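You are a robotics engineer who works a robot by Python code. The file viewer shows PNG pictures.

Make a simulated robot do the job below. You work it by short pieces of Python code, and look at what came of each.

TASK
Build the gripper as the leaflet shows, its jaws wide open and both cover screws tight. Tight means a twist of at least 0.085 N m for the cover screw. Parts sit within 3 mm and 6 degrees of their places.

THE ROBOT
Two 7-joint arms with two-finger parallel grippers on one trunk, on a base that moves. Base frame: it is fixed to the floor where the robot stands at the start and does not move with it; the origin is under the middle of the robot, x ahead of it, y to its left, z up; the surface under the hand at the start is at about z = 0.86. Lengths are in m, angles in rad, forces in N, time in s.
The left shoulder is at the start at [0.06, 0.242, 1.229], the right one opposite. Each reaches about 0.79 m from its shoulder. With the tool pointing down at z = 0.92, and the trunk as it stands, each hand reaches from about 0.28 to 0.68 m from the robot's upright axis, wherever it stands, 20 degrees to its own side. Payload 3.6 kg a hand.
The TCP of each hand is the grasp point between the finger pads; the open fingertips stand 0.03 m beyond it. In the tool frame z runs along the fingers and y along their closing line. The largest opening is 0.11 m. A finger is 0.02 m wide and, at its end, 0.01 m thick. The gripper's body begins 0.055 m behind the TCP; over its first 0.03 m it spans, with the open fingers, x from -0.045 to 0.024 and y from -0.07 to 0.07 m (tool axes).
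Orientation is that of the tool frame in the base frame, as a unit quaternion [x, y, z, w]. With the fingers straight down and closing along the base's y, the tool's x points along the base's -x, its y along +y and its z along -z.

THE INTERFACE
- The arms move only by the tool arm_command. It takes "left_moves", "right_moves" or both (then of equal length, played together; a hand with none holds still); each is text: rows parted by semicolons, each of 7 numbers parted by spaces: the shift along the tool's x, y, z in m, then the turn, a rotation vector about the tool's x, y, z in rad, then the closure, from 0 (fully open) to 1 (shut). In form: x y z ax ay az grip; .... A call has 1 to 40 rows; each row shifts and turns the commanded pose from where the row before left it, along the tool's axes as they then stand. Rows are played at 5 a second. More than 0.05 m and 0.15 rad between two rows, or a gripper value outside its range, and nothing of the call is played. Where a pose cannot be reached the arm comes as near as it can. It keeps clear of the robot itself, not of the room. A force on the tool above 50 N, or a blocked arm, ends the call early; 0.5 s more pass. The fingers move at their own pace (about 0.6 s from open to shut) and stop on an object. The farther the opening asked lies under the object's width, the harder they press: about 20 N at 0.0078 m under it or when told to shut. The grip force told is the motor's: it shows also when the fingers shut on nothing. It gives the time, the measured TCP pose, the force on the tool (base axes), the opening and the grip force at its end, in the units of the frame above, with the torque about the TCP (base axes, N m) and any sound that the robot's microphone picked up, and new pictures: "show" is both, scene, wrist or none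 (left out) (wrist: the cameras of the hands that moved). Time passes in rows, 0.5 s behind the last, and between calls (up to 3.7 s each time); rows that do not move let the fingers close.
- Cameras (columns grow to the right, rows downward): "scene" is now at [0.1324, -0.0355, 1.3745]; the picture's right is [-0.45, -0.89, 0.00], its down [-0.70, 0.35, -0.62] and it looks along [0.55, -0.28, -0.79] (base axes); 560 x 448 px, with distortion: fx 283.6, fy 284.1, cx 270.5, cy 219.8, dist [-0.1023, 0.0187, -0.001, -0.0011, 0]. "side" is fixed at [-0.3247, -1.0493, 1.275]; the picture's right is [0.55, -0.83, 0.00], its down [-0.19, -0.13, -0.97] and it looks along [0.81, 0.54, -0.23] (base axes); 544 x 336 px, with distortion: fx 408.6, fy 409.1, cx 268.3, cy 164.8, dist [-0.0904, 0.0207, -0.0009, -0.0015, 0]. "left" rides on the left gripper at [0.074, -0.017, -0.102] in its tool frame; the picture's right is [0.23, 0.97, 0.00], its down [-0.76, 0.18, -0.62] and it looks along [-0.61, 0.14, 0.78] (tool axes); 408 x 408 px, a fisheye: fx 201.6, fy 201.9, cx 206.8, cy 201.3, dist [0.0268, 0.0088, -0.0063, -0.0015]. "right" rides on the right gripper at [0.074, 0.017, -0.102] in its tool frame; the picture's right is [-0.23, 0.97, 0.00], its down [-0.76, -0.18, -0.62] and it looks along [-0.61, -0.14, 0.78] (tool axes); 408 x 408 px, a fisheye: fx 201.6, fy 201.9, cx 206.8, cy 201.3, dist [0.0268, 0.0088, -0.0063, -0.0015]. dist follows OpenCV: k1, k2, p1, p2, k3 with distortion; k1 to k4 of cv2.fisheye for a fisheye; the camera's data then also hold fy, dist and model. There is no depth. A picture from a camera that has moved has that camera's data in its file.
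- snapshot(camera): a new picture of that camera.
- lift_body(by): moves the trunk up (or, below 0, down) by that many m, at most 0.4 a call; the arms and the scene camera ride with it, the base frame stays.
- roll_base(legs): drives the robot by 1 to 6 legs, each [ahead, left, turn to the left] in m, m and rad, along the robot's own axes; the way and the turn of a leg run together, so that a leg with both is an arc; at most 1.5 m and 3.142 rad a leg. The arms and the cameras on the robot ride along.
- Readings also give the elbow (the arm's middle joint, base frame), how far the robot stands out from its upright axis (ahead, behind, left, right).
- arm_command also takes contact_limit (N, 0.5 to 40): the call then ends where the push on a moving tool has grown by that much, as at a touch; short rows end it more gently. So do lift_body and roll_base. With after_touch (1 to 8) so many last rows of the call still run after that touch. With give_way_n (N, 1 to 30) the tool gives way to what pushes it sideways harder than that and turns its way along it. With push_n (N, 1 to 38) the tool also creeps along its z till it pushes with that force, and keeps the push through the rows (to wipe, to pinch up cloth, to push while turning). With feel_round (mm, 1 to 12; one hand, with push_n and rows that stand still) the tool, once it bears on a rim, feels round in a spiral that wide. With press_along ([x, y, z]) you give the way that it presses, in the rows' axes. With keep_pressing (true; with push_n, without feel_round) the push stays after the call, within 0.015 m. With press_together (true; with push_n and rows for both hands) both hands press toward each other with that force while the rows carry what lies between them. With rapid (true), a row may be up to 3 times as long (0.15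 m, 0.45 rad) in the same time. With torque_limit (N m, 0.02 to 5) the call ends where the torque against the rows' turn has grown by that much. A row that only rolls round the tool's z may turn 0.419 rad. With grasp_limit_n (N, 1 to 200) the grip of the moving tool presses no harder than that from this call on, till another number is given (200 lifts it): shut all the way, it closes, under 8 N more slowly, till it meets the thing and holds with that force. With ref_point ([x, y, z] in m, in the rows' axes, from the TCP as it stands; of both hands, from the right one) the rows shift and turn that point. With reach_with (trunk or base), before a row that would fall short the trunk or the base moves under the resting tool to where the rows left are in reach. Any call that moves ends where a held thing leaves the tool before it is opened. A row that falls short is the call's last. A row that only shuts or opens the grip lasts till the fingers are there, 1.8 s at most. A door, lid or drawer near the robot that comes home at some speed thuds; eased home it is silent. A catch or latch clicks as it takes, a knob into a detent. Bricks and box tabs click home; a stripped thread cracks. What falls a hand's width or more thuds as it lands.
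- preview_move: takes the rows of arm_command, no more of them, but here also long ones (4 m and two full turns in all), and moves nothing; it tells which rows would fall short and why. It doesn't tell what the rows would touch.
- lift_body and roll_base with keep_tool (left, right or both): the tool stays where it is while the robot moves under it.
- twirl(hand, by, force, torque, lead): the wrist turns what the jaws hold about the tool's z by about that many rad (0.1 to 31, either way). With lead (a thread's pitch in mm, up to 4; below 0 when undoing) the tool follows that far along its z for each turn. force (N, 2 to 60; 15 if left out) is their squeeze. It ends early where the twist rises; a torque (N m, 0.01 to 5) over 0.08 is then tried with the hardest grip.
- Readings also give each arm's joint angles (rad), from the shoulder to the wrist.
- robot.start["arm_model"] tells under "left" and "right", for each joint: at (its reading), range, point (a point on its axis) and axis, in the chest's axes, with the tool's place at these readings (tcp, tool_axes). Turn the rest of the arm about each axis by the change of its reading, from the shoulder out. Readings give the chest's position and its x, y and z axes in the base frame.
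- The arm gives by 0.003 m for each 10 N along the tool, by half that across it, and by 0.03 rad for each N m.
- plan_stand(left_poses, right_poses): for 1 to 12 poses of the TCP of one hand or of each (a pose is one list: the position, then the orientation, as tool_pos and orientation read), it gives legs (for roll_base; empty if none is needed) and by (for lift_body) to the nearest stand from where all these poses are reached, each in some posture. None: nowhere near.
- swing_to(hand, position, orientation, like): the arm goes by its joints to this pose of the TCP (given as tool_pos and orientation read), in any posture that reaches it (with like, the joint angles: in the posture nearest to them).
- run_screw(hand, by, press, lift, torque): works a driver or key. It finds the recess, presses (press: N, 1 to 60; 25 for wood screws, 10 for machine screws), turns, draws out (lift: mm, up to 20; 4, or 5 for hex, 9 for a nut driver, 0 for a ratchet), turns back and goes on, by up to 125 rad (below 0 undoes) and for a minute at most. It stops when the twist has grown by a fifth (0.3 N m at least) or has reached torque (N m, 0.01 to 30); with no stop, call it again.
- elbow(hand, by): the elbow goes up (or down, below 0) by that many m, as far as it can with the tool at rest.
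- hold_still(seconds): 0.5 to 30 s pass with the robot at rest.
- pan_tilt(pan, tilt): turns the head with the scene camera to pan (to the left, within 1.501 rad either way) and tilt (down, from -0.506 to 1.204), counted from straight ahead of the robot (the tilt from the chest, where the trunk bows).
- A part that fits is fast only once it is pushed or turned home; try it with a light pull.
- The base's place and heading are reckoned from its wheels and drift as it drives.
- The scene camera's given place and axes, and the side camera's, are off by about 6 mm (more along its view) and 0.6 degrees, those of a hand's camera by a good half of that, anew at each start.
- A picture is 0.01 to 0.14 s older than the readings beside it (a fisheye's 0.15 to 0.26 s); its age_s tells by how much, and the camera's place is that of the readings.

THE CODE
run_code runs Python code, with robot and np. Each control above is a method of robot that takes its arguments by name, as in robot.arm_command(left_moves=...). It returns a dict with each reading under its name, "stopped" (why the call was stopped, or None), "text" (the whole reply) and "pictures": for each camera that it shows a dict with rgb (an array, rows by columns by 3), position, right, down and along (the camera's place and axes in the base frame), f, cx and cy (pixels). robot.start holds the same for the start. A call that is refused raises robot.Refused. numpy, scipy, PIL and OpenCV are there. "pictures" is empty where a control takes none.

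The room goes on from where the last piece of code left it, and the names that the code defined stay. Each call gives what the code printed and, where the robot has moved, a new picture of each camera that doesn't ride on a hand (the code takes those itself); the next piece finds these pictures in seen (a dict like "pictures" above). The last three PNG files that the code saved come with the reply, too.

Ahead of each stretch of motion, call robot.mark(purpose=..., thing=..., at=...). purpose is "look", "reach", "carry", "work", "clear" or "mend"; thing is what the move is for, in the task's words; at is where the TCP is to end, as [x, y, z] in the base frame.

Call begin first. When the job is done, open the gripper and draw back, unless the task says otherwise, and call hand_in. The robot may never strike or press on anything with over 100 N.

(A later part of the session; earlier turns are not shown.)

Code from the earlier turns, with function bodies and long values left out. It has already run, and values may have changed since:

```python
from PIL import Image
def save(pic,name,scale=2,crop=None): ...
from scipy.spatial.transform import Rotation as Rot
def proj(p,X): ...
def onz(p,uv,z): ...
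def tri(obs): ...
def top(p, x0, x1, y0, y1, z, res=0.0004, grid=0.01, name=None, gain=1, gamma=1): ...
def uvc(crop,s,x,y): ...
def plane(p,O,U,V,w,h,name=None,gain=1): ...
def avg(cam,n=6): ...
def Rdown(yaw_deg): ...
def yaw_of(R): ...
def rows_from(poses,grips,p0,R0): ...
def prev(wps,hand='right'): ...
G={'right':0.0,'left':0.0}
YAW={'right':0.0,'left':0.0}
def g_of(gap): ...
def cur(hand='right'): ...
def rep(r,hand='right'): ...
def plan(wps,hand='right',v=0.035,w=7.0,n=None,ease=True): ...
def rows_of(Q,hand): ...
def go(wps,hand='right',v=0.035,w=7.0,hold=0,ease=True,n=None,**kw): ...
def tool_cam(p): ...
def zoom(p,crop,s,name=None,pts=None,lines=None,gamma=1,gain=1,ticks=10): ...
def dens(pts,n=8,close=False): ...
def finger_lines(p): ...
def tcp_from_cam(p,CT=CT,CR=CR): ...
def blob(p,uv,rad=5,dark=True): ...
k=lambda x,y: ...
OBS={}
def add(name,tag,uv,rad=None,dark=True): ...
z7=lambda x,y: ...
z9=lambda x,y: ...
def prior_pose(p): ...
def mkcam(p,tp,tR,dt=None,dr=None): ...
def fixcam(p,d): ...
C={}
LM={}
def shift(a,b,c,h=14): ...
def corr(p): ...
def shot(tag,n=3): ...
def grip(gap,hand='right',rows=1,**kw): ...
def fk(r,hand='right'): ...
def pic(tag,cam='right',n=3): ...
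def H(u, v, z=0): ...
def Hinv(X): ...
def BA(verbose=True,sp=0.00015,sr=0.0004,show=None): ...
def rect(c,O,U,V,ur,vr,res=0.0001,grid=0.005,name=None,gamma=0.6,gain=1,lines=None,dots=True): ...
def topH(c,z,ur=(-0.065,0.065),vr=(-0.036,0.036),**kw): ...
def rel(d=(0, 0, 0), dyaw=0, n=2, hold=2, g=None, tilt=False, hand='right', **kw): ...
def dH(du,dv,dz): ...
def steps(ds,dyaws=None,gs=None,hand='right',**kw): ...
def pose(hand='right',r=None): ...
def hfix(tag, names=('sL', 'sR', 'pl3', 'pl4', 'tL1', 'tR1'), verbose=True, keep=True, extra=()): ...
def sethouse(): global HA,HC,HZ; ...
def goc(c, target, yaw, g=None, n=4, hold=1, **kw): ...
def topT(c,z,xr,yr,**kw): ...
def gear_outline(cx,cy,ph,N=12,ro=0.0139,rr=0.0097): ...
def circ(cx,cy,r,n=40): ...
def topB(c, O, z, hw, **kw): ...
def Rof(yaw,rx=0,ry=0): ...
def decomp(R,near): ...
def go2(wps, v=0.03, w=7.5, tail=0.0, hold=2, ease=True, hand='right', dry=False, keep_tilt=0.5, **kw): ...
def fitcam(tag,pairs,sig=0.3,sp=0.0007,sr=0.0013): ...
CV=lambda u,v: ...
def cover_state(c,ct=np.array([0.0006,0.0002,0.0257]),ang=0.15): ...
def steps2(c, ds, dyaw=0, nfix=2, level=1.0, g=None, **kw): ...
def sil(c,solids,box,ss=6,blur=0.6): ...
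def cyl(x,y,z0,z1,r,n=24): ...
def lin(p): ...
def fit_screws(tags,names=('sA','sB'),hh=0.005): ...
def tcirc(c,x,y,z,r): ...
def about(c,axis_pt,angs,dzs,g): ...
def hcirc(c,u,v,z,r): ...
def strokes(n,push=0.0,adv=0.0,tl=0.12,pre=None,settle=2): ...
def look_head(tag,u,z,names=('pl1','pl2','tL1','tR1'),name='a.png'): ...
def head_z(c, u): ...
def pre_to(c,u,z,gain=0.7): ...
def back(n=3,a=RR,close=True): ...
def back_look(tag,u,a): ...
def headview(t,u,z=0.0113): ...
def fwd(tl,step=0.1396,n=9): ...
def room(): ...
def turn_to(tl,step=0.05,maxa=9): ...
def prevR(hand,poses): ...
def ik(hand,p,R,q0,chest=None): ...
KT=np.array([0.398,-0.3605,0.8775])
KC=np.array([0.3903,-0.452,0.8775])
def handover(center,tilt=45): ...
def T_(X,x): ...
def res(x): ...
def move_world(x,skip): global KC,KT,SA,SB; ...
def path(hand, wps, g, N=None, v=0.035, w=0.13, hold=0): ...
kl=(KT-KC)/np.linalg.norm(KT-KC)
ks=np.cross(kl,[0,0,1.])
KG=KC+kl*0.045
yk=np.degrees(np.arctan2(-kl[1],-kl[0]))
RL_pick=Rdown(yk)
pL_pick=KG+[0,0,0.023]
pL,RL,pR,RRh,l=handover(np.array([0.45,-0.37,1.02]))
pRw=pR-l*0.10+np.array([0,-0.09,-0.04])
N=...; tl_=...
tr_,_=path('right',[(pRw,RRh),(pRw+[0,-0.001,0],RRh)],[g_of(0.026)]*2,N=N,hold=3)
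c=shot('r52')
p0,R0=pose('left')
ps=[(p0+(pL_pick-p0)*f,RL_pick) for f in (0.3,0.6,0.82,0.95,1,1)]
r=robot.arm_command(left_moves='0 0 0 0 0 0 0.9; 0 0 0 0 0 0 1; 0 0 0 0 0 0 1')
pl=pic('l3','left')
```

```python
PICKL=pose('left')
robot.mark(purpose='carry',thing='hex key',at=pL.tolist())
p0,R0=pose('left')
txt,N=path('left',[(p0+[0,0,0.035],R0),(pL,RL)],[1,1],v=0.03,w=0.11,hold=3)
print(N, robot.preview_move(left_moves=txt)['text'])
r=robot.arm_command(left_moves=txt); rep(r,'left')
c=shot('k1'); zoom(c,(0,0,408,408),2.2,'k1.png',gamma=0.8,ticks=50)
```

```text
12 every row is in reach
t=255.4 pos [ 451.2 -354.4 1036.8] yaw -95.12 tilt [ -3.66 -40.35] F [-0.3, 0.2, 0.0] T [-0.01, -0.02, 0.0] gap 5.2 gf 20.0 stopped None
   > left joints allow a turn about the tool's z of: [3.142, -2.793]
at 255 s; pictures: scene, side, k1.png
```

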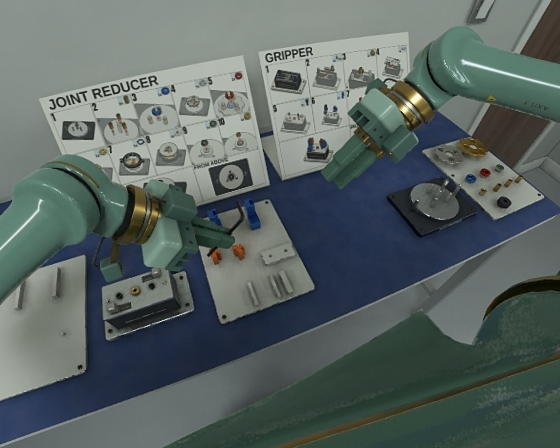

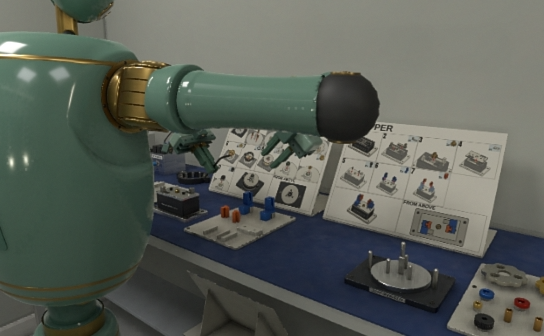

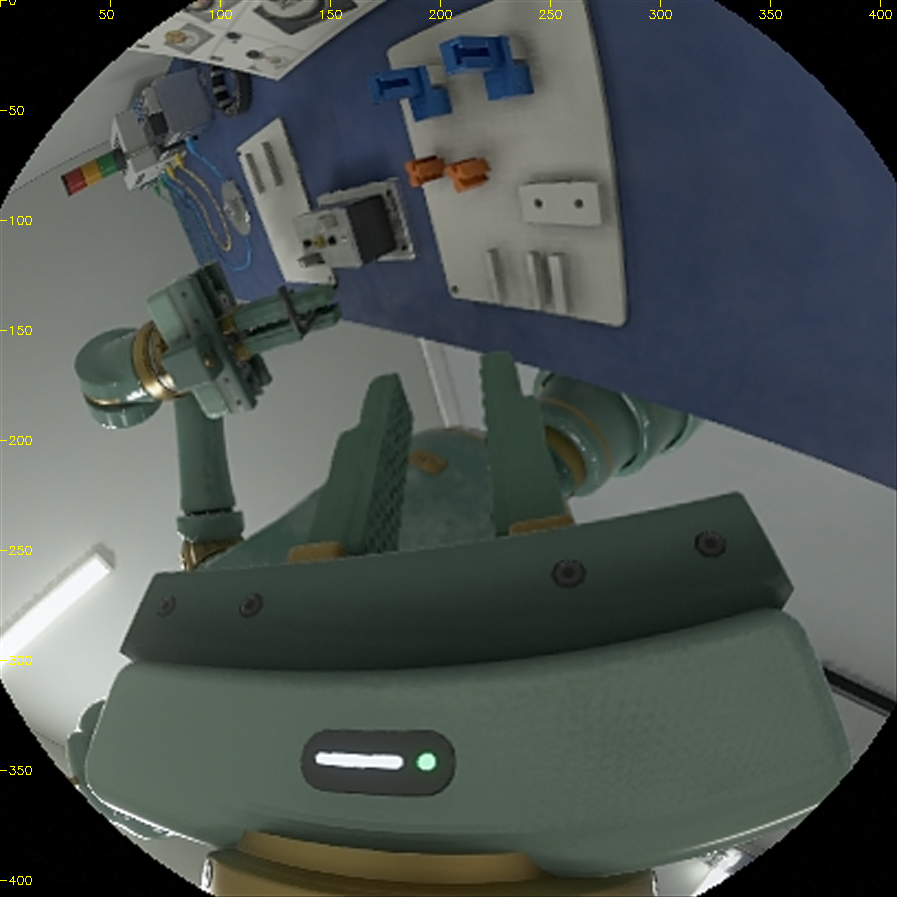

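```python
pLn,RLn=pose('left')
# key in left tool frame from the pick
def toL(X): return PICKL[1].inv().apply(np.array(X)-PICKL[0])
kpts=np.array([toL(KT),toL(KC),toL(KC+0.032*ks)]); kpts[:,1]-=kpts[0,1]*0+ (toL(KG)[1]); print(np.round(kpts*1000,1))
KW=pLn+RLn.apply(kpts); print(np.round(KW*1000,1))
c=C['k1']; s=pic('sk1','scene')
a=zoom(c,(100,105,180,175),7,None,lines=[proj(c,KW)],gamma=0.7)
b=zoom(s,(195,190,275,260),7,None,lines=[proj(s,KW)],gamma=0.7)
a0=zoom(c,(100,105,180,175),7,None,gamma=0.7)
b0=zoom(s,(195,190,275,260),7,None,gamma=0.7)
Image.fromarray(np.vstack([np.hstack([a,b]),np.hstack([a0,b0])])).save('k1z.png')
```

```text
[[ 45.9   0.   21. ]
 [-45.9  -0.   20.8]
 [-45.9  32.   20.8]]
[[ 452.7 -336.9  989.4]
 [ 447.  -401.3 1054.6]
 [ 478.9 -404.2 1054.5]]
at 255 s; pictures: k1z.png
```

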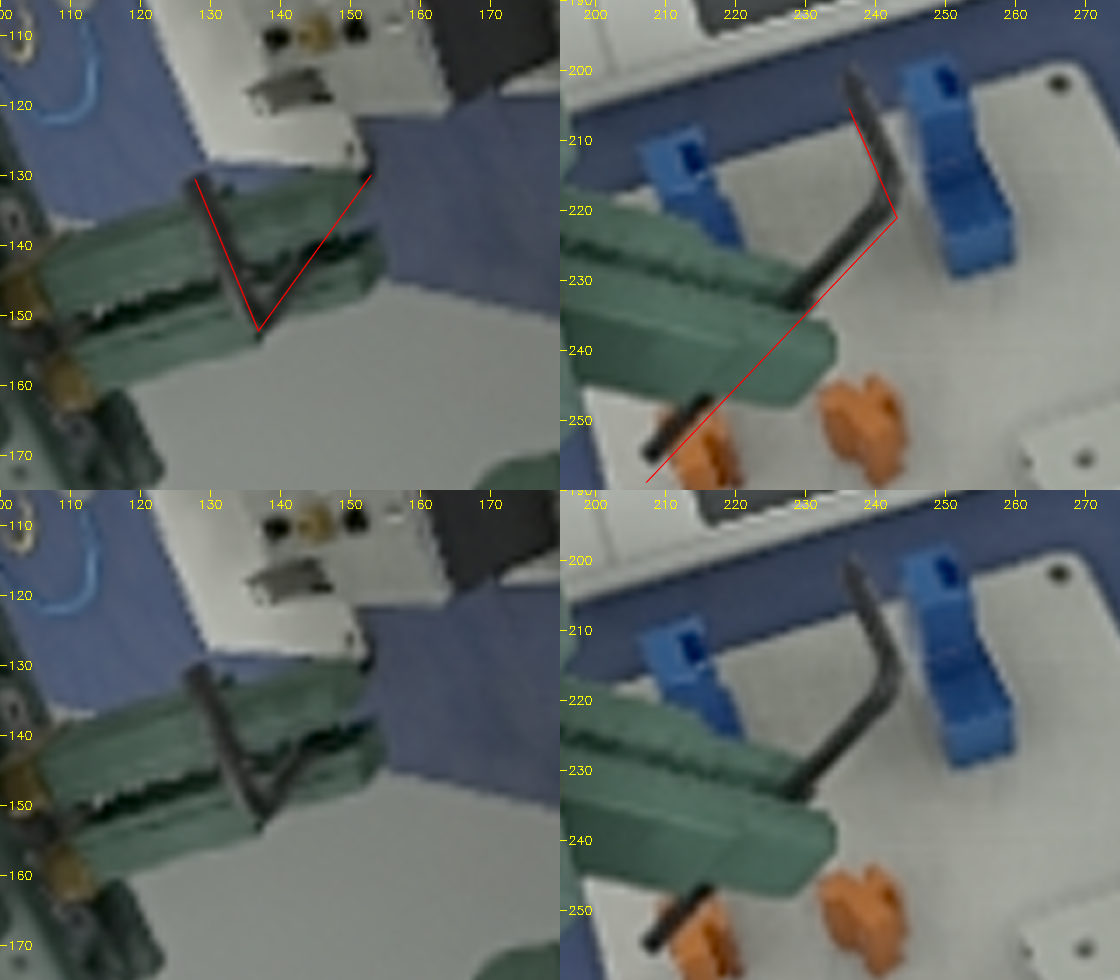

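```python
l=(KW[0]-KW[1])/np.linalg.norm(KW[0]-KW[1]); s_=KW[2]-KW[1]; s_-=l*(s_@l); s_/=np.linalg.norm(s_)
RRh2=Rot.from_matrix(np.c_[s_,np.cross(l,s_),l]); pR2=KW[1]-l*0.008
robot.mark(purpose='reach',thing='hex key',at=pR2.tolist())
txt,N=path('right',[(pR2-l*0.075,RRh2),(pR2-l*0.035,RRh2)],[G['right']]*2,v=0.028,hold=3)
print(N, robot.preview_move(right_moves=txt)['text'])
r=robot.arm_command(right_moves=txt); rep(r)
c=shot('k2'); 
a=zoom(c,(130,90,290,250),5,'k2.png',lines=[proj(c,KW)],gamma=0.7)
a=zoom(c,(130,90,290,250),5,'k2b.png',gamma=0.6)
print(np.round(c['tR'].inv().apply(KW-c['tp'])*1000,1))
```

```text
8 every row is in reach
t=257.7 pos [ 444.1 -432.  1085.7] yaw 175.23 tilt [ 3.54 40.36] F [-0.4, 0.0, -0.2] T [-0.01, -0.03, 0.01] gap 26.3 gf 0.1 stopped None
   > right joints allow a turn about the tool's z of: [5.411, -1.222]
[[  0.3   0.5 135.6]
 [  0.2   0.2  43.8]
 [ 32.2   0.4  43.8]]
at 258 s; pictures: scene, side, k2.png, k2b.png
```

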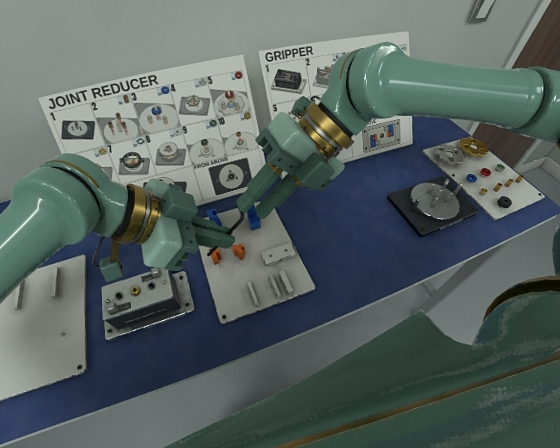

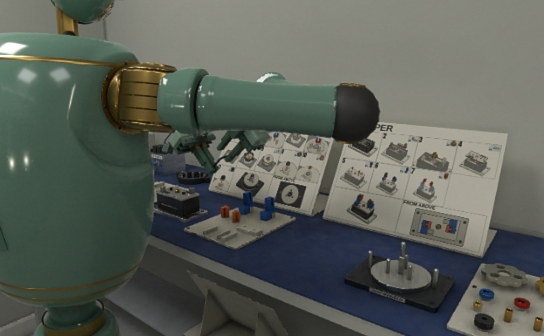

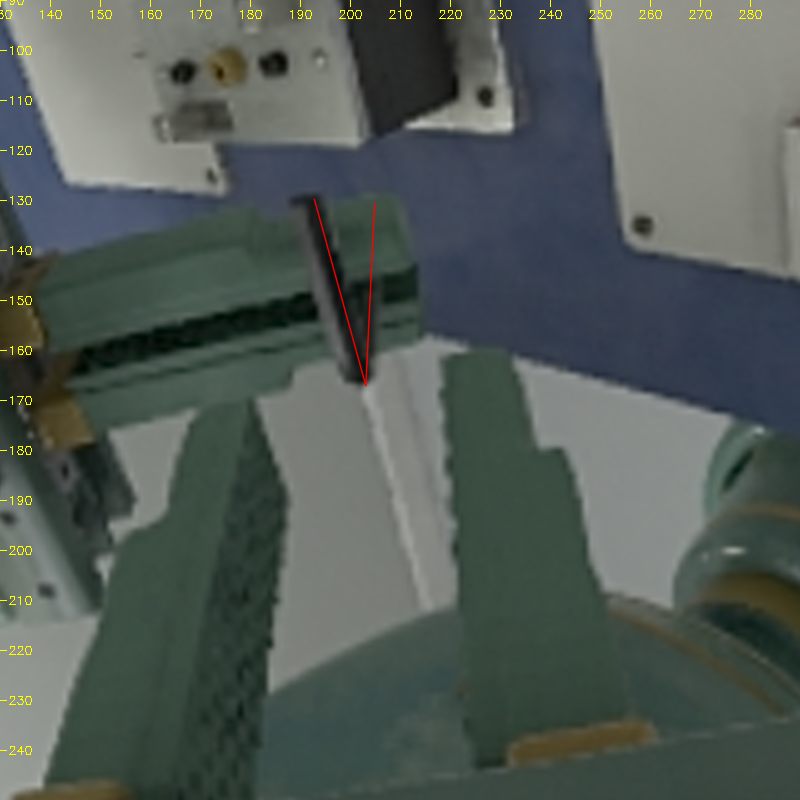

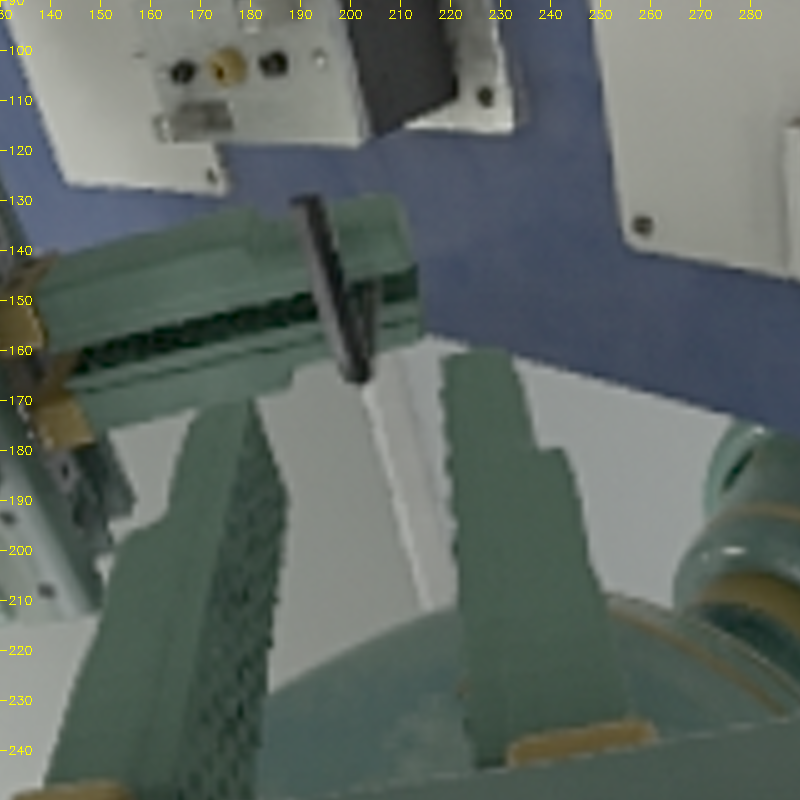

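```python
c=C['k2']
corner=KW[1]+c['tR'].apply([0,-0.0009,0])
pR3=corner-l*0.004
p0,R0=c['tp'],c['tR']
fr=(0.25,0.55,0.8,0.95,1,1)
ps=[(p0+(pR3-p0)*f,RRh2) for f in fr]
r=robot.arm_command(right_moves=rows_from(ps,[g_of(0.024),g_of(0.021),g_of(0.018),g_of(0.016),g_of(0.016),g_of(0.016)],p0,R0)); G['right']=g_of(0.016); rep(r)
c=shot('k3'); 
a=zoom(c,(130,100,290,260),5,'k3.png',lines=[proj(c,KW)],gamma=0.7)
print(np.round(c['tR'].inv().apply(KW-c['tp'])*1000,1)); print(r['left_contact_force'])
```

```text
t=259.3 pos [ 446.6 -403.4 1058.5] yaw 174.55 tilt [ 3.47 40.25] F [-0.5, 0.5, -0.6] T [0.01, 0.01, 0.04] gap 16.2 gf 0.1 stopped None
   > right joints allow a turn about the tool's z of: [5.411, -1.396]
[[ 0.4  1.3 96.1]
 [ 0.2  1.3  4.3]
 [32.2  1.2  4.2]]
[0.5, 0.2, 0.1]
at 259 s; pictures: scene, side, k3.png
```

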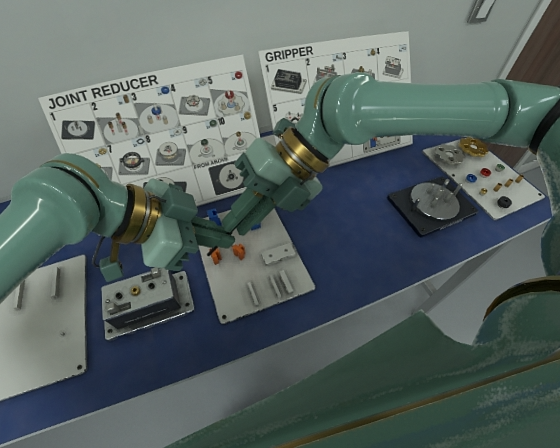

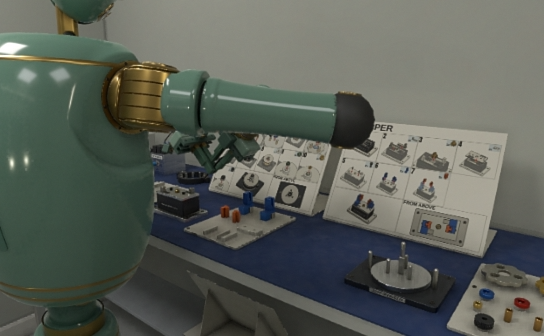

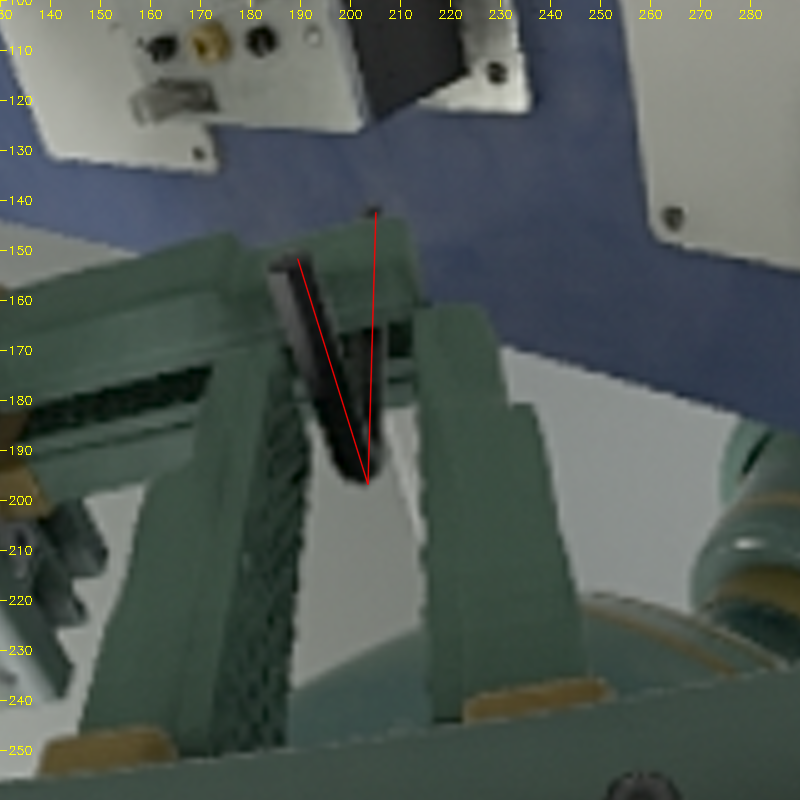

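```python
r=robot.arm_command(right_moves='0 0 0 0 0 0 1; 0 0 0 0 0 0 1'); G['right']=1.0; rep(r); rep(r,'left')
HAND_R=pose('right'); HAND_L=pose('left')
c=shot('k4'); a=zoom(c,(130,100,290,260),5,'k4.png',gamma=0.7)
```

```text
t=260.1 pos [ 447.4 -403.8 1058. ] yaw 174.52 tilt [ 3.39 40.09] F [-0.5, 0.4, -0.7] T [-0.08, -0.01, 0.03] gap 4.5 gf 19.2 stopped None
   > right joints allow a turn about the tool's z of: [5.411, -1.396]
t=260.1 pos [ 452.5 -353.9 1037. ] yaw -95.12 tilt [ -3.66 -40.35] F [0.4, 0.5, 0.9] T [-0.02, 0.02, 0.0] gap 5.2 gf 19.6 stopped None
   > right joints allow a turn about the tool's z of: [5.411, -1.396]
at 260 s; pictures: scene, side, k4.png
```

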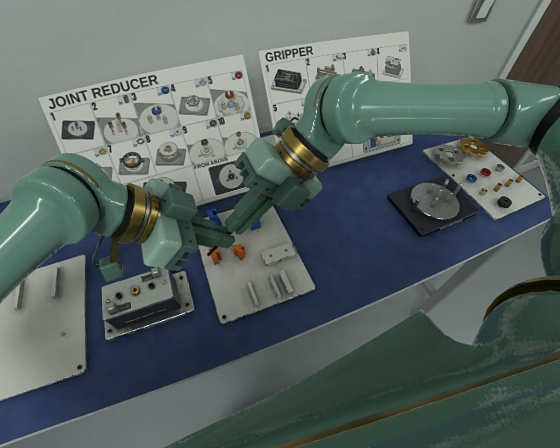

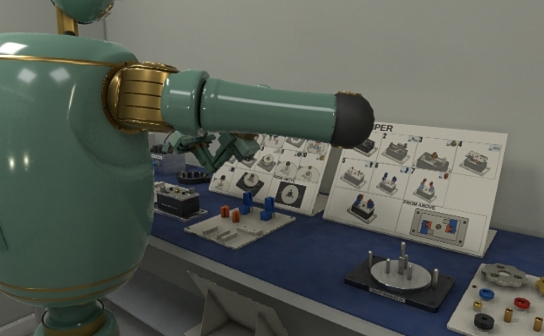

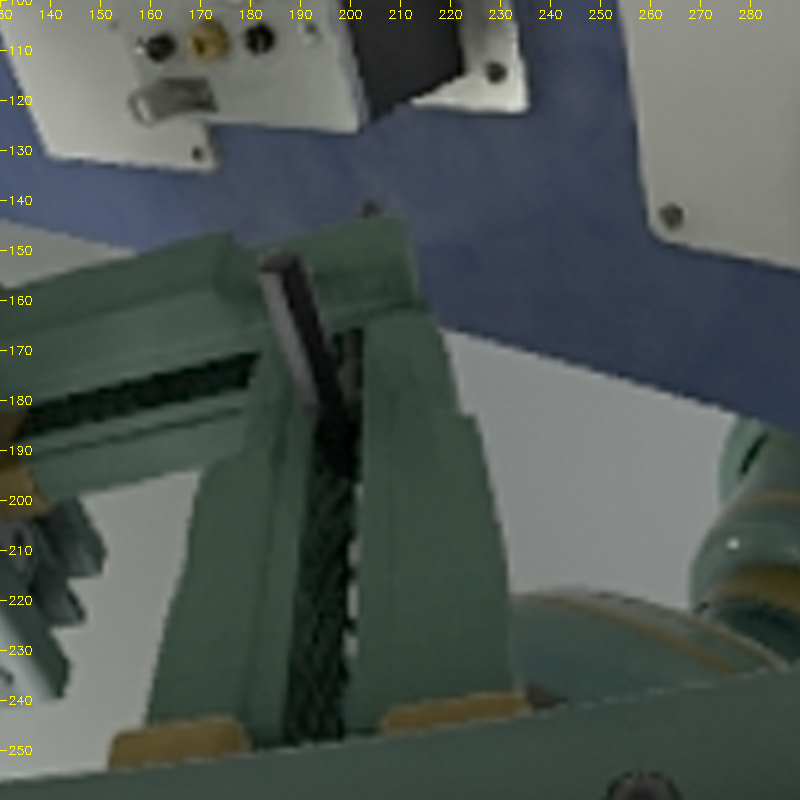

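```python
pL0,RL0=pose('left'); zL=RL0.apply([0,0,1.])
pLw=np.array([0.46,0.035,1.04])
print(prevR('left',[(pL0-zL*0.06,RL0),(np.array([0.46,-0.15,1.09]),RL0),(pLw,RL0)]))
tgt=H(-0.0279,0,0.0143+0.096+0.016)
print(tgt, prevR('right',[(tgt,Rdown(175))]))
```

```text
every row is in reach
[ 0.48520508 -0.17289551  1.041334  ] right hand would fall short: row 1 (row 1: the arm would meet the other arm; short by 0.13 m and 0.419 rad; the last pose is in reach with the trunk moved by -0.15 m; with reach_with the robot looks for a place from which the rows are in reach)
at 260 s; pictures: scene, side
```

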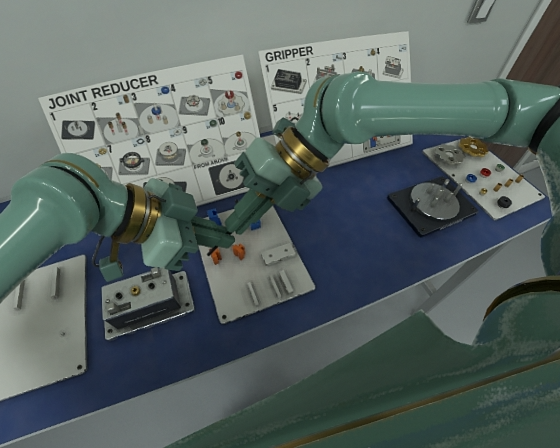

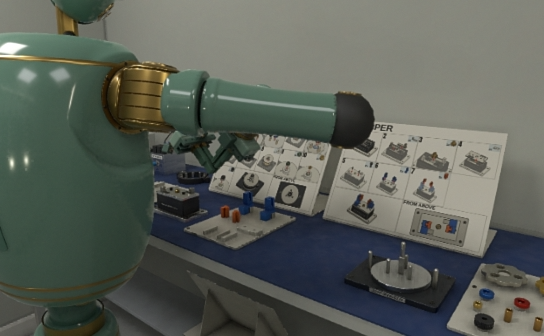

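```python
robot.mark(purpose='clear',thing='hex key',at=pLw.tolist())
r=robot.arm_command(left_moves='0 0 0 0 0 0 %.4f'%g_of(0.026)); G['left']=g_of(0.026); rep(r,'left'); rep(r)
pL0,RL0=pose('left'); zL=RL0.apply([0,0,1.])
txt,N=path('left',[(pL0-zL*0.045,RL0),(np.array([0.46,-0.15,1.08]),RL0),(pLw,RL0)],[G['left']]*3,v=0.038,hold=0)
r=robot.arm_command(left_moves=txt); rep(r,'left'); rep(r)
c=shot('k5'); a=zoom(c,(130,100,290,260),5,'k5.png',gamma=0.7)
print(prevR('right',[(tgt,Rdown(175))]))
```

```text
t=260.8 pos [ 452.5 -353.6 1037. ] yaw -95.04 tilt [ -3.64 -40.38] F [-0.3, 0.3, -0.3] T [0.02, 0.0, 0.0] gap 25.8 gf 0.0 stopped None
   > left joints allow a turn about the tool's z of: [3.142, -2.793]
t=260.8 pos [ 447.6 -403.2 1058.9] yaw 174.42 tilt [ 3.45 40.25] F [-0.1, 0.0, -0.4] T [0.0, 0.0, -0.02] gap 4.5 gf 20.0 stopped None
   > left joints allow a turn about the tool's z of: [3.142, -2.793]
t=264.2 pos [ 458.8   34.8 1038.9] yaw -95.01 tilt [ -3.56 -40.44] F [0.0, 0.5, -0.4] T [0.03, -0.02, 0.03] gap 25.8 gf 0.1 stopped None
   > left joints allow a turn about the tool's z of: [2.967, -3.84]
t=264.2 pos [ 447.2 -402.6 1058.6] yaw 174.51 tilt [ 3.42 40.19] F [0.4, -0.4, -0.4] T [-0.01, -0.01, 0.05] gap 4.5 gf 20.2 stopped None
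   > left joints allow a turn about the tool's z of: [2.967, -3.84]
every row is in reach
at 264 s; pictures: scene, side, k5.png
```

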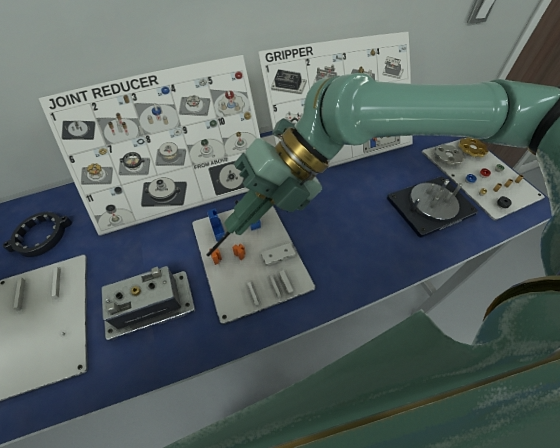

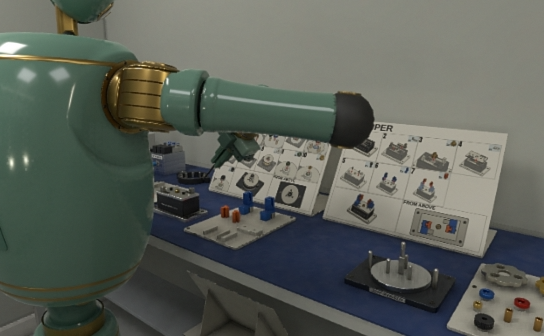

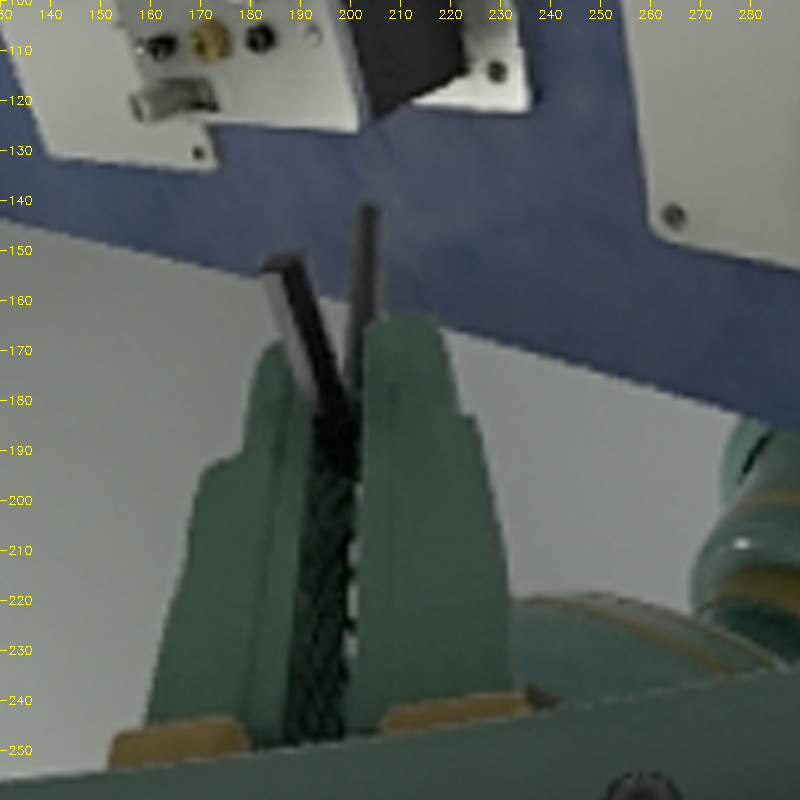

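```python
def T2W(c,X): return c['tp']+c['tR'].apply(np.array(X,float)/1000)
def keylines(c,tip,corner,af=5.0,sl=32):
    tip=np.array(tip,float); corner=np.array(corner,float); L=[]
    R_=af/2/np.cos(np.pi/6); hexa=np.array([[R_*np.cos(a),R_*np.sin(a),0] for a in np.arange(7)*np.pi/3])
    L.append(proj(c,T2W(c,tip+hexa)))
    for h in hexa[:6]: L.append((proj(c,T2W(c,[tip+h,corner+h+[0,0,26]])),(0,255,0)))
    hx2=hexa[:,[2,1,0]]; e=corner+[sl,0,0]
    L.append(proj(c,T2W(c,e+hx2)))
    return L
c=C['k5']
a=zoom(c,(178,132,218,182),16,None,lines=keylines(c,(0,0,96),(0,0,4)),gamma=0.8); b=zoom(c,(178,132,218,182),16,None,gamma=0.8)
Image.fromarray(np.hstack([a,b])).save('k5z.png')
```

```text
at 264 s; pictures: k5z.png
```

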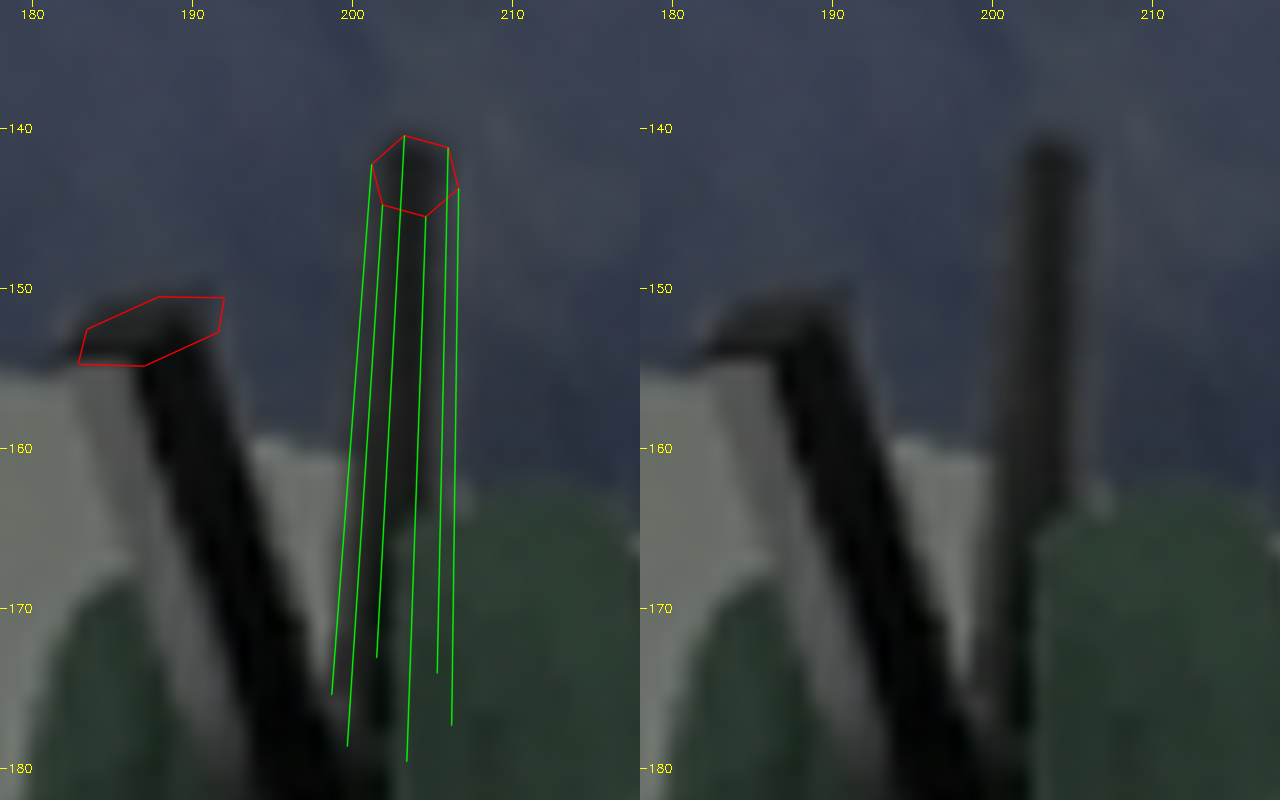

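```python
KTIP=np.array([0,0,0.096])
tgt=H(-0.0279,0,0.0143+0.096+0.009)
robot.mark(purpose='carry',thing='hex key to the left cover screw',at=tgt.tolist())
p0,R0=pose()
txt,N=path('right',[(tgt+[-0.004,-0.03,0.028],Rdown(175)),(tgt+[0,0,0.008],Rdown(175)),(tgt,Rdown(175))],[1,1,1],v=0.028,w=0.11,hold=3)
print(N)
r=robot.arm_command(right_moves=txt); rep(r)
c=shot('k6'); zoom(c,(130,60,290,220),5,'k6.png',gamma=0.8,pts=[proj(c,LM[n]) for n in ('pl1','pl2','pl3','pl4','tL1','tR1')])
pl=pic('l4','left'); zoom(pl,(0,0,408,408),2.2,'l4.png',gamma=0.8,ticks=50)
```

```text
12
t=267.3 pos [ 485.  -173.  1033.8] yaw 174.96 tilt [ 0.12 -0.06] F [0.3, -0.4, -0.5] T [0.0, -0.01, 0.02] gap 4.5 gf 20.0 stopped None
   > right joints allow a turn about the tool's z of: [4.538, -2.443]
at 267 s; pictures: scene, side, k6.png, l4.png
```

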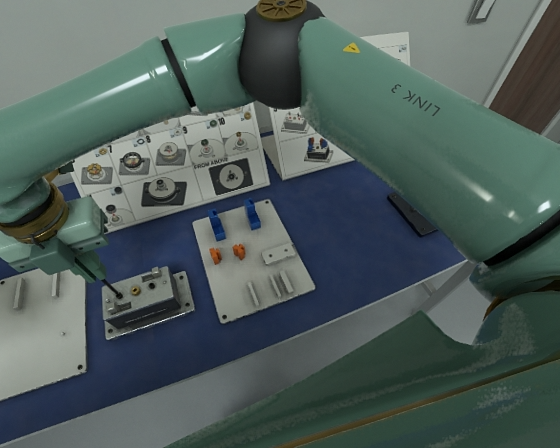

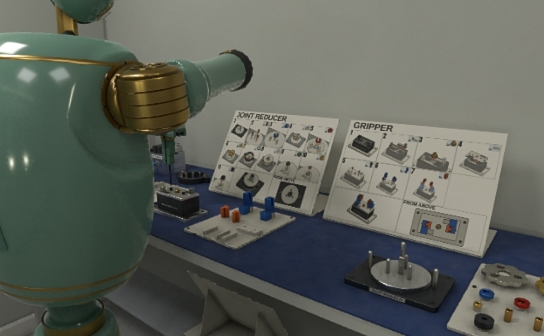

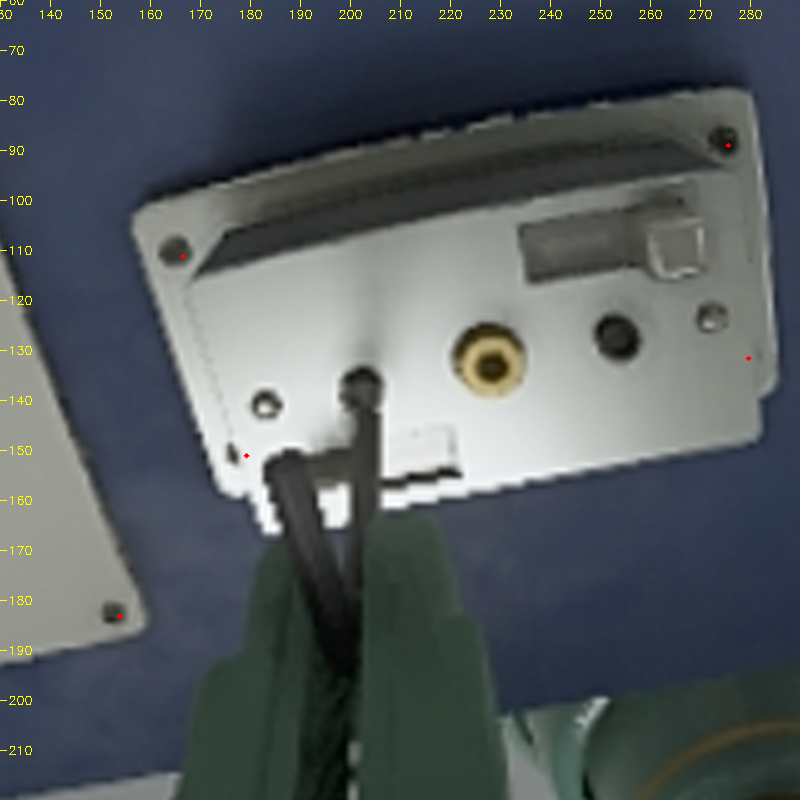

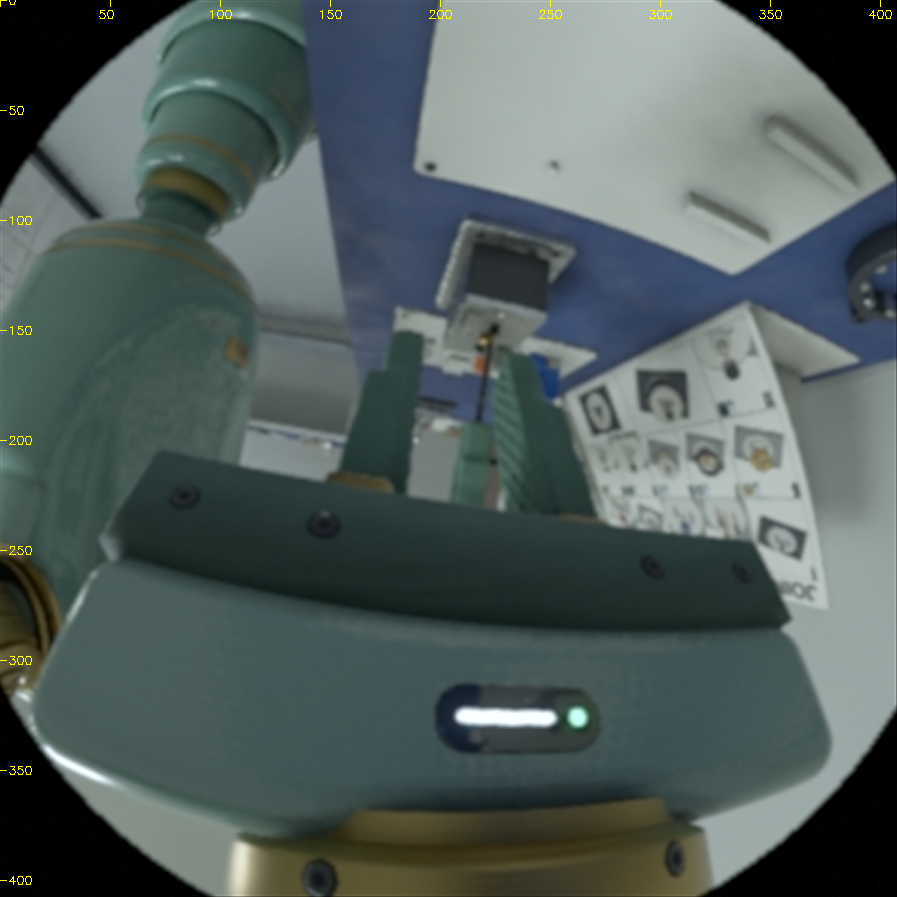

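```python
c=C['k6']
for n in LM: print(n,np.round(Hinv(LM[n])*1000,1),np.round(proj(c,LM[n]),1))
```

```text
tL1 [-129.4  -74.8  -49.3] [153.8 183.2]
tL2 [-299.8  154.   -50.2] [19.4 92.3]
tR1 [130.  -74.1 -49.4] [314.8 153.3]
pl1 [ 71.8 -29.2 -45.5] [279.6 131.6]
sR [27.9  0.  -0.1] [253.1 126.3]
sL [-27.9   0.    0.1] [204.  135.7]
cv0 [-215.   -29.3  -41.1] [ 96.4 174.1]
pl4 [-71.7  29.8 -45.3] [166.5 111.2]
pl3 [-71.9 -30.  -45.8] [179.2 151.1]
pin_b [-200.1  105.8  -27.4] [60.7 94.7]
cv1 [-165.5  -28.9  -38. ] [120.3 167.5]
cv2 [-187.5  -29.   -39.2] [109.2 170.6]
cv3 [-242.9  -29.4  -42.4] [ 84.5 177.6]
cv4 [-264.8  -29.5  -43.5] [ 76.  180.1]
dR [50.1  0.4  5.4] [273.5 124.4]
dL [-49.8  -0.    7.3] [184.6 142.2]
pin [ 0.1 -0.4  2.9] [229.  131.8]
ra1 [-176.5   75.6  -38.7] [ 85.7 105.8]
postB [-148.5   61.7  -18.3] [ 98.5 111.6]
postA [-196.8   52.2  -17.9] [ 73.9 130.5]
pl2 [ 71.4  30.5 -45.4] [275.6  89. ]
tR2 [298.2 155.1 -47.9] [395.8  13.5]
sA [252.6  11.3 -33. ] [387.2  99.6]
sB [286.3  11.3 -32.9] [400.8 100.2]
cL [-27.9   0.    6. ] [204.  137.4]
hA [252.7  11.4 -42.8] [383.1  97.9]
hB [286.4  11.3 -42.8] [396.6  98.5]
at 267 s; pictures: none, as the robot has not moved
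```

```python
c=hfix('k6',('pl4','pl2','tL1','tR1'),keep=False)
tipW=T2W(c,[0,0,96]); print('tip H',np.round(Hinv(tipW)*1000,2), decomp(c['tR'],175))
def cH(c,u,v,z,r): return proj(c,np.array([H(u+r*np.cos(a),v+r*np.sin(a),z) for a in np.linspace(0,2*np.pi,40)]))
L=[cH(c,-0.0279,0,0.0143,0.0047),(cH(c,-0.0279,0,0.0093,0.0047),(0,255,255)),cH(c,0.0279,0,0.0111,0.0047),(cH(c,0.0279,0,0.006,0.0047),(0,255,255)),cH(c,0,0,0.0115,0.007)]+keylines(c,(0,0,96),(0,0,4))[:1]
a=zoom(c,(190,115,265,150),14,None,lines=L,gamma=0.7); b=zoom(c,(190,115,265,150),14,None,gamma=0.6)
Image.fromarray(np.vstack([a,b])).save('k6z.png')
```

```text
k6 fix [-1.33 -1.11  0.09] [-0.03  0.03  0.01] TCP H [-26.51  -1.41 118.86] yawH 180.41 [('pl4', [0.3, 0.2]), ('pl2', [0.0, -0.1]), ('tL1', [0.1, 0.1]), ('tR1', [0.1, 0.0])]
tip H [-26.38  -1.25  22.86] (np.float64(174.97199378979013), np.float64(-0.0014716936947058075), np.float64(-0.0015328213302621778))
at 267 s; pictures: k6z.png
```

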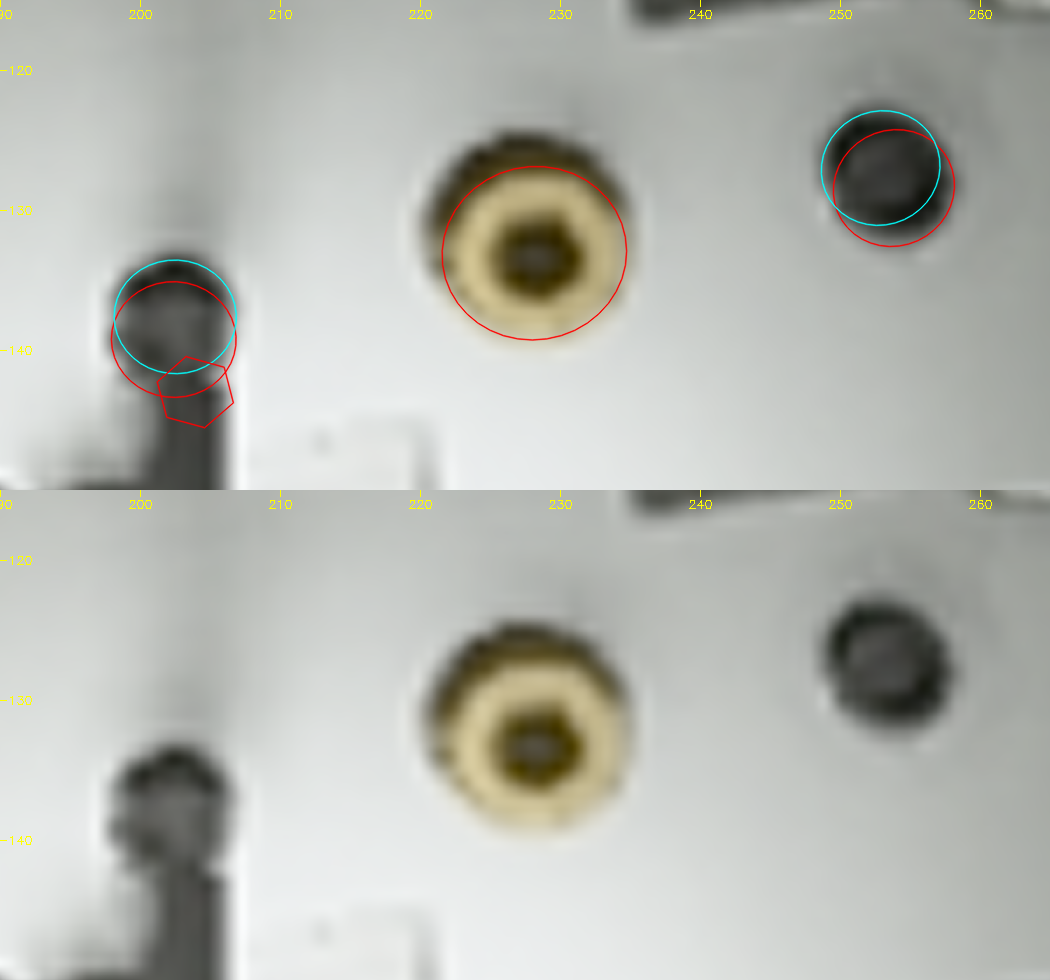

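```python
robot.mark(purpose='work',thing='left cover screw',at=H(-0.0279,0,0.0143+0.096).tolist())
d=dH(-1.5,1.5,-3.5)
r=steps2(c,[d*0.5,d*0.5,d*0,d*0,d*0],g=1.0)
shot('k7'); c=hfix('k7',('pl4','pl2','tL1','tR1'),keep=False)
tipW=T2W(c,[0,0,96]); print('tip H',np.round(Hinv(tipW)*1000,2), decomp(c['tR'],175))
def ov(c,name):
    L=[cH(c,-0.0279,0,0.0143,0.0047),(cH(c,-0.0279,0,0.0093,0.0047),(0,255,255)),cH(c,0.0279,0,0.0111,0.0047),(cH(c,0.0279,0,0.006,0.0047),(0,255,255)),cH(c,0,0,0.0115,0.007)]+keylines(c,(0,0,96),(0,0,4))[:1]
    a=zoom(c,(190,115,265,150),14,None,lines=L,gamma=0.7); b=zoom(c,(190,115,265,150),14,None,gamma=0.6)
    Image.fromarray(np.vstack([a,b])).save(name)
ov(c,'k7z.png')
```

```text
t=268.6 pos [ 487.5 -172.4 1030.3] yaw 174.97 tilt [ 0.09 -0.07] F [-1.1, -0.6, -0.2] T [0.02, 0.01, 0.02] gap 4.5 gf 19.8 stopped None
   > right joints allow a turn about the tool's z of: [4.538, -2.443]
   H [-28.58   2.2  115.24] yawH 180.41
k7 fix [-0.98 -1.19  0.05] [-0.02  0.02  0.02] TCP H [-27.3    1.33 115.29] yawH 180.43 [('pl4', [0.3, 0.2]), ('pl2', [0.1, -0.1]), ('tL1', [0.2, 0.1]), ('tR1', [-0.0, -0.0])]
tip H [-27.16   1.46  19.29] (np.float64(174.9883313981312), np.float64(-0.001656335931446891), np.float64(-0.001235325598099503))
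at 269 s; pictures: scene, side, k7z.png
```

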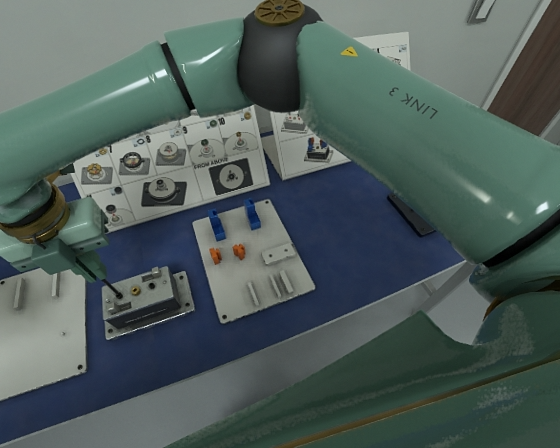

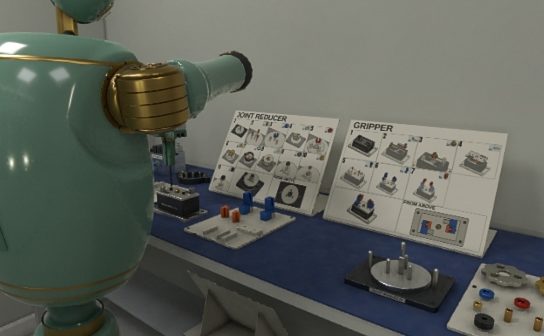

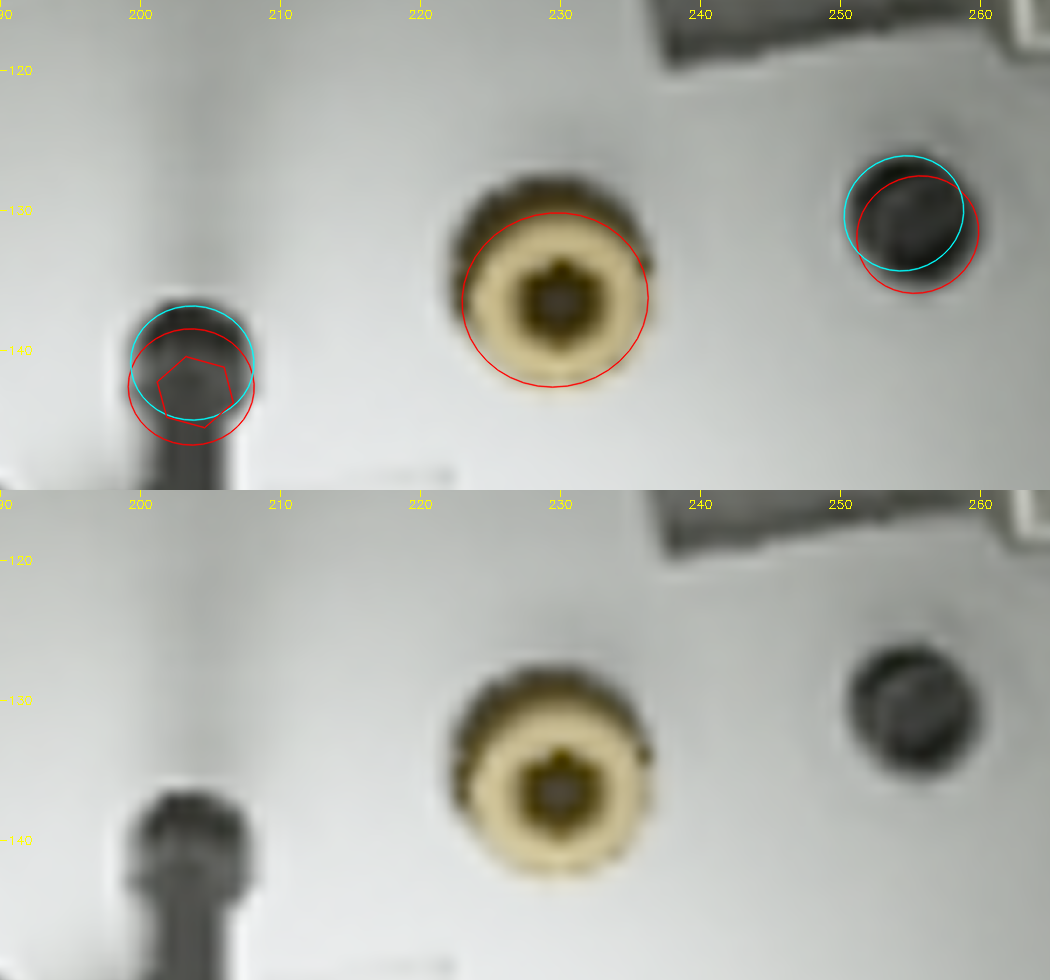

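```python
r=robot.run_screw(hand='right',by=40,press=8,lift=5,torque=0.14); rep(r)
print({k:v for k,v in r.items() if k not in('pictures','text') and not k.startswith('left')})
c=shot('k8'); zoom(c,(130,60,290,220),5,'k8.png',gamma=0.8,lines=keylines(c,(0,0,96),(0,0,4)))
print('tip H',np.round(Hinv(T2W(c,[0,0,96]))*1000,2))
```

```text
t=329.4 pos [ 486.2 -176.5 1031.1] yaw 304.20 tilt [ 0.67 -0.84] F [-0.4, 0.4, 0.1] T [0.0, 0.0, 0.01] gap 4.5 gf 19.8 stopped None
   > turned: 1.396
{'stopped': None, 'time_s': 329.4, 'right_tool_pos': [0.4857, -0.1767, 1.0321], 'right_orientation': [0.468, 0.884, -0.003, 0.008], 'right_contact_force': [-0.4, 0.4, 0.1], 'right_torque': [0.0, 0.0, 0.01], 'right_finger_gap': 0.0045, 'right_gripper_force': 19.8, 'right_joint angles': [2.162, -0.281, -2.142, 1.393, 2.574, -1.246, 2.662], 'right_elbow': [0.4018, -0.419, 1.3462], 'trunk travel left (down, up)': [-0.343, 0.42], 'robot x, y, heading': [0.0762, -0.2874, -0.008], 'stands out': [0.469, 0.302, 0.614, 0.308], 'chest position': [0.1165, -0.2849, 1.2299], 'chest axes': [[0.9937, -0.0117, -0.1118], [0.0118, 0.9999, -0.0003], [0.1118, -0.001, 0.9937]], 'head pan, tilt': [-0.464, 0.904], 'turned': 1.396}
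tip H [-23.14   2.6   20.05]
at 329 s; pictures: scene, side, k8.png
```

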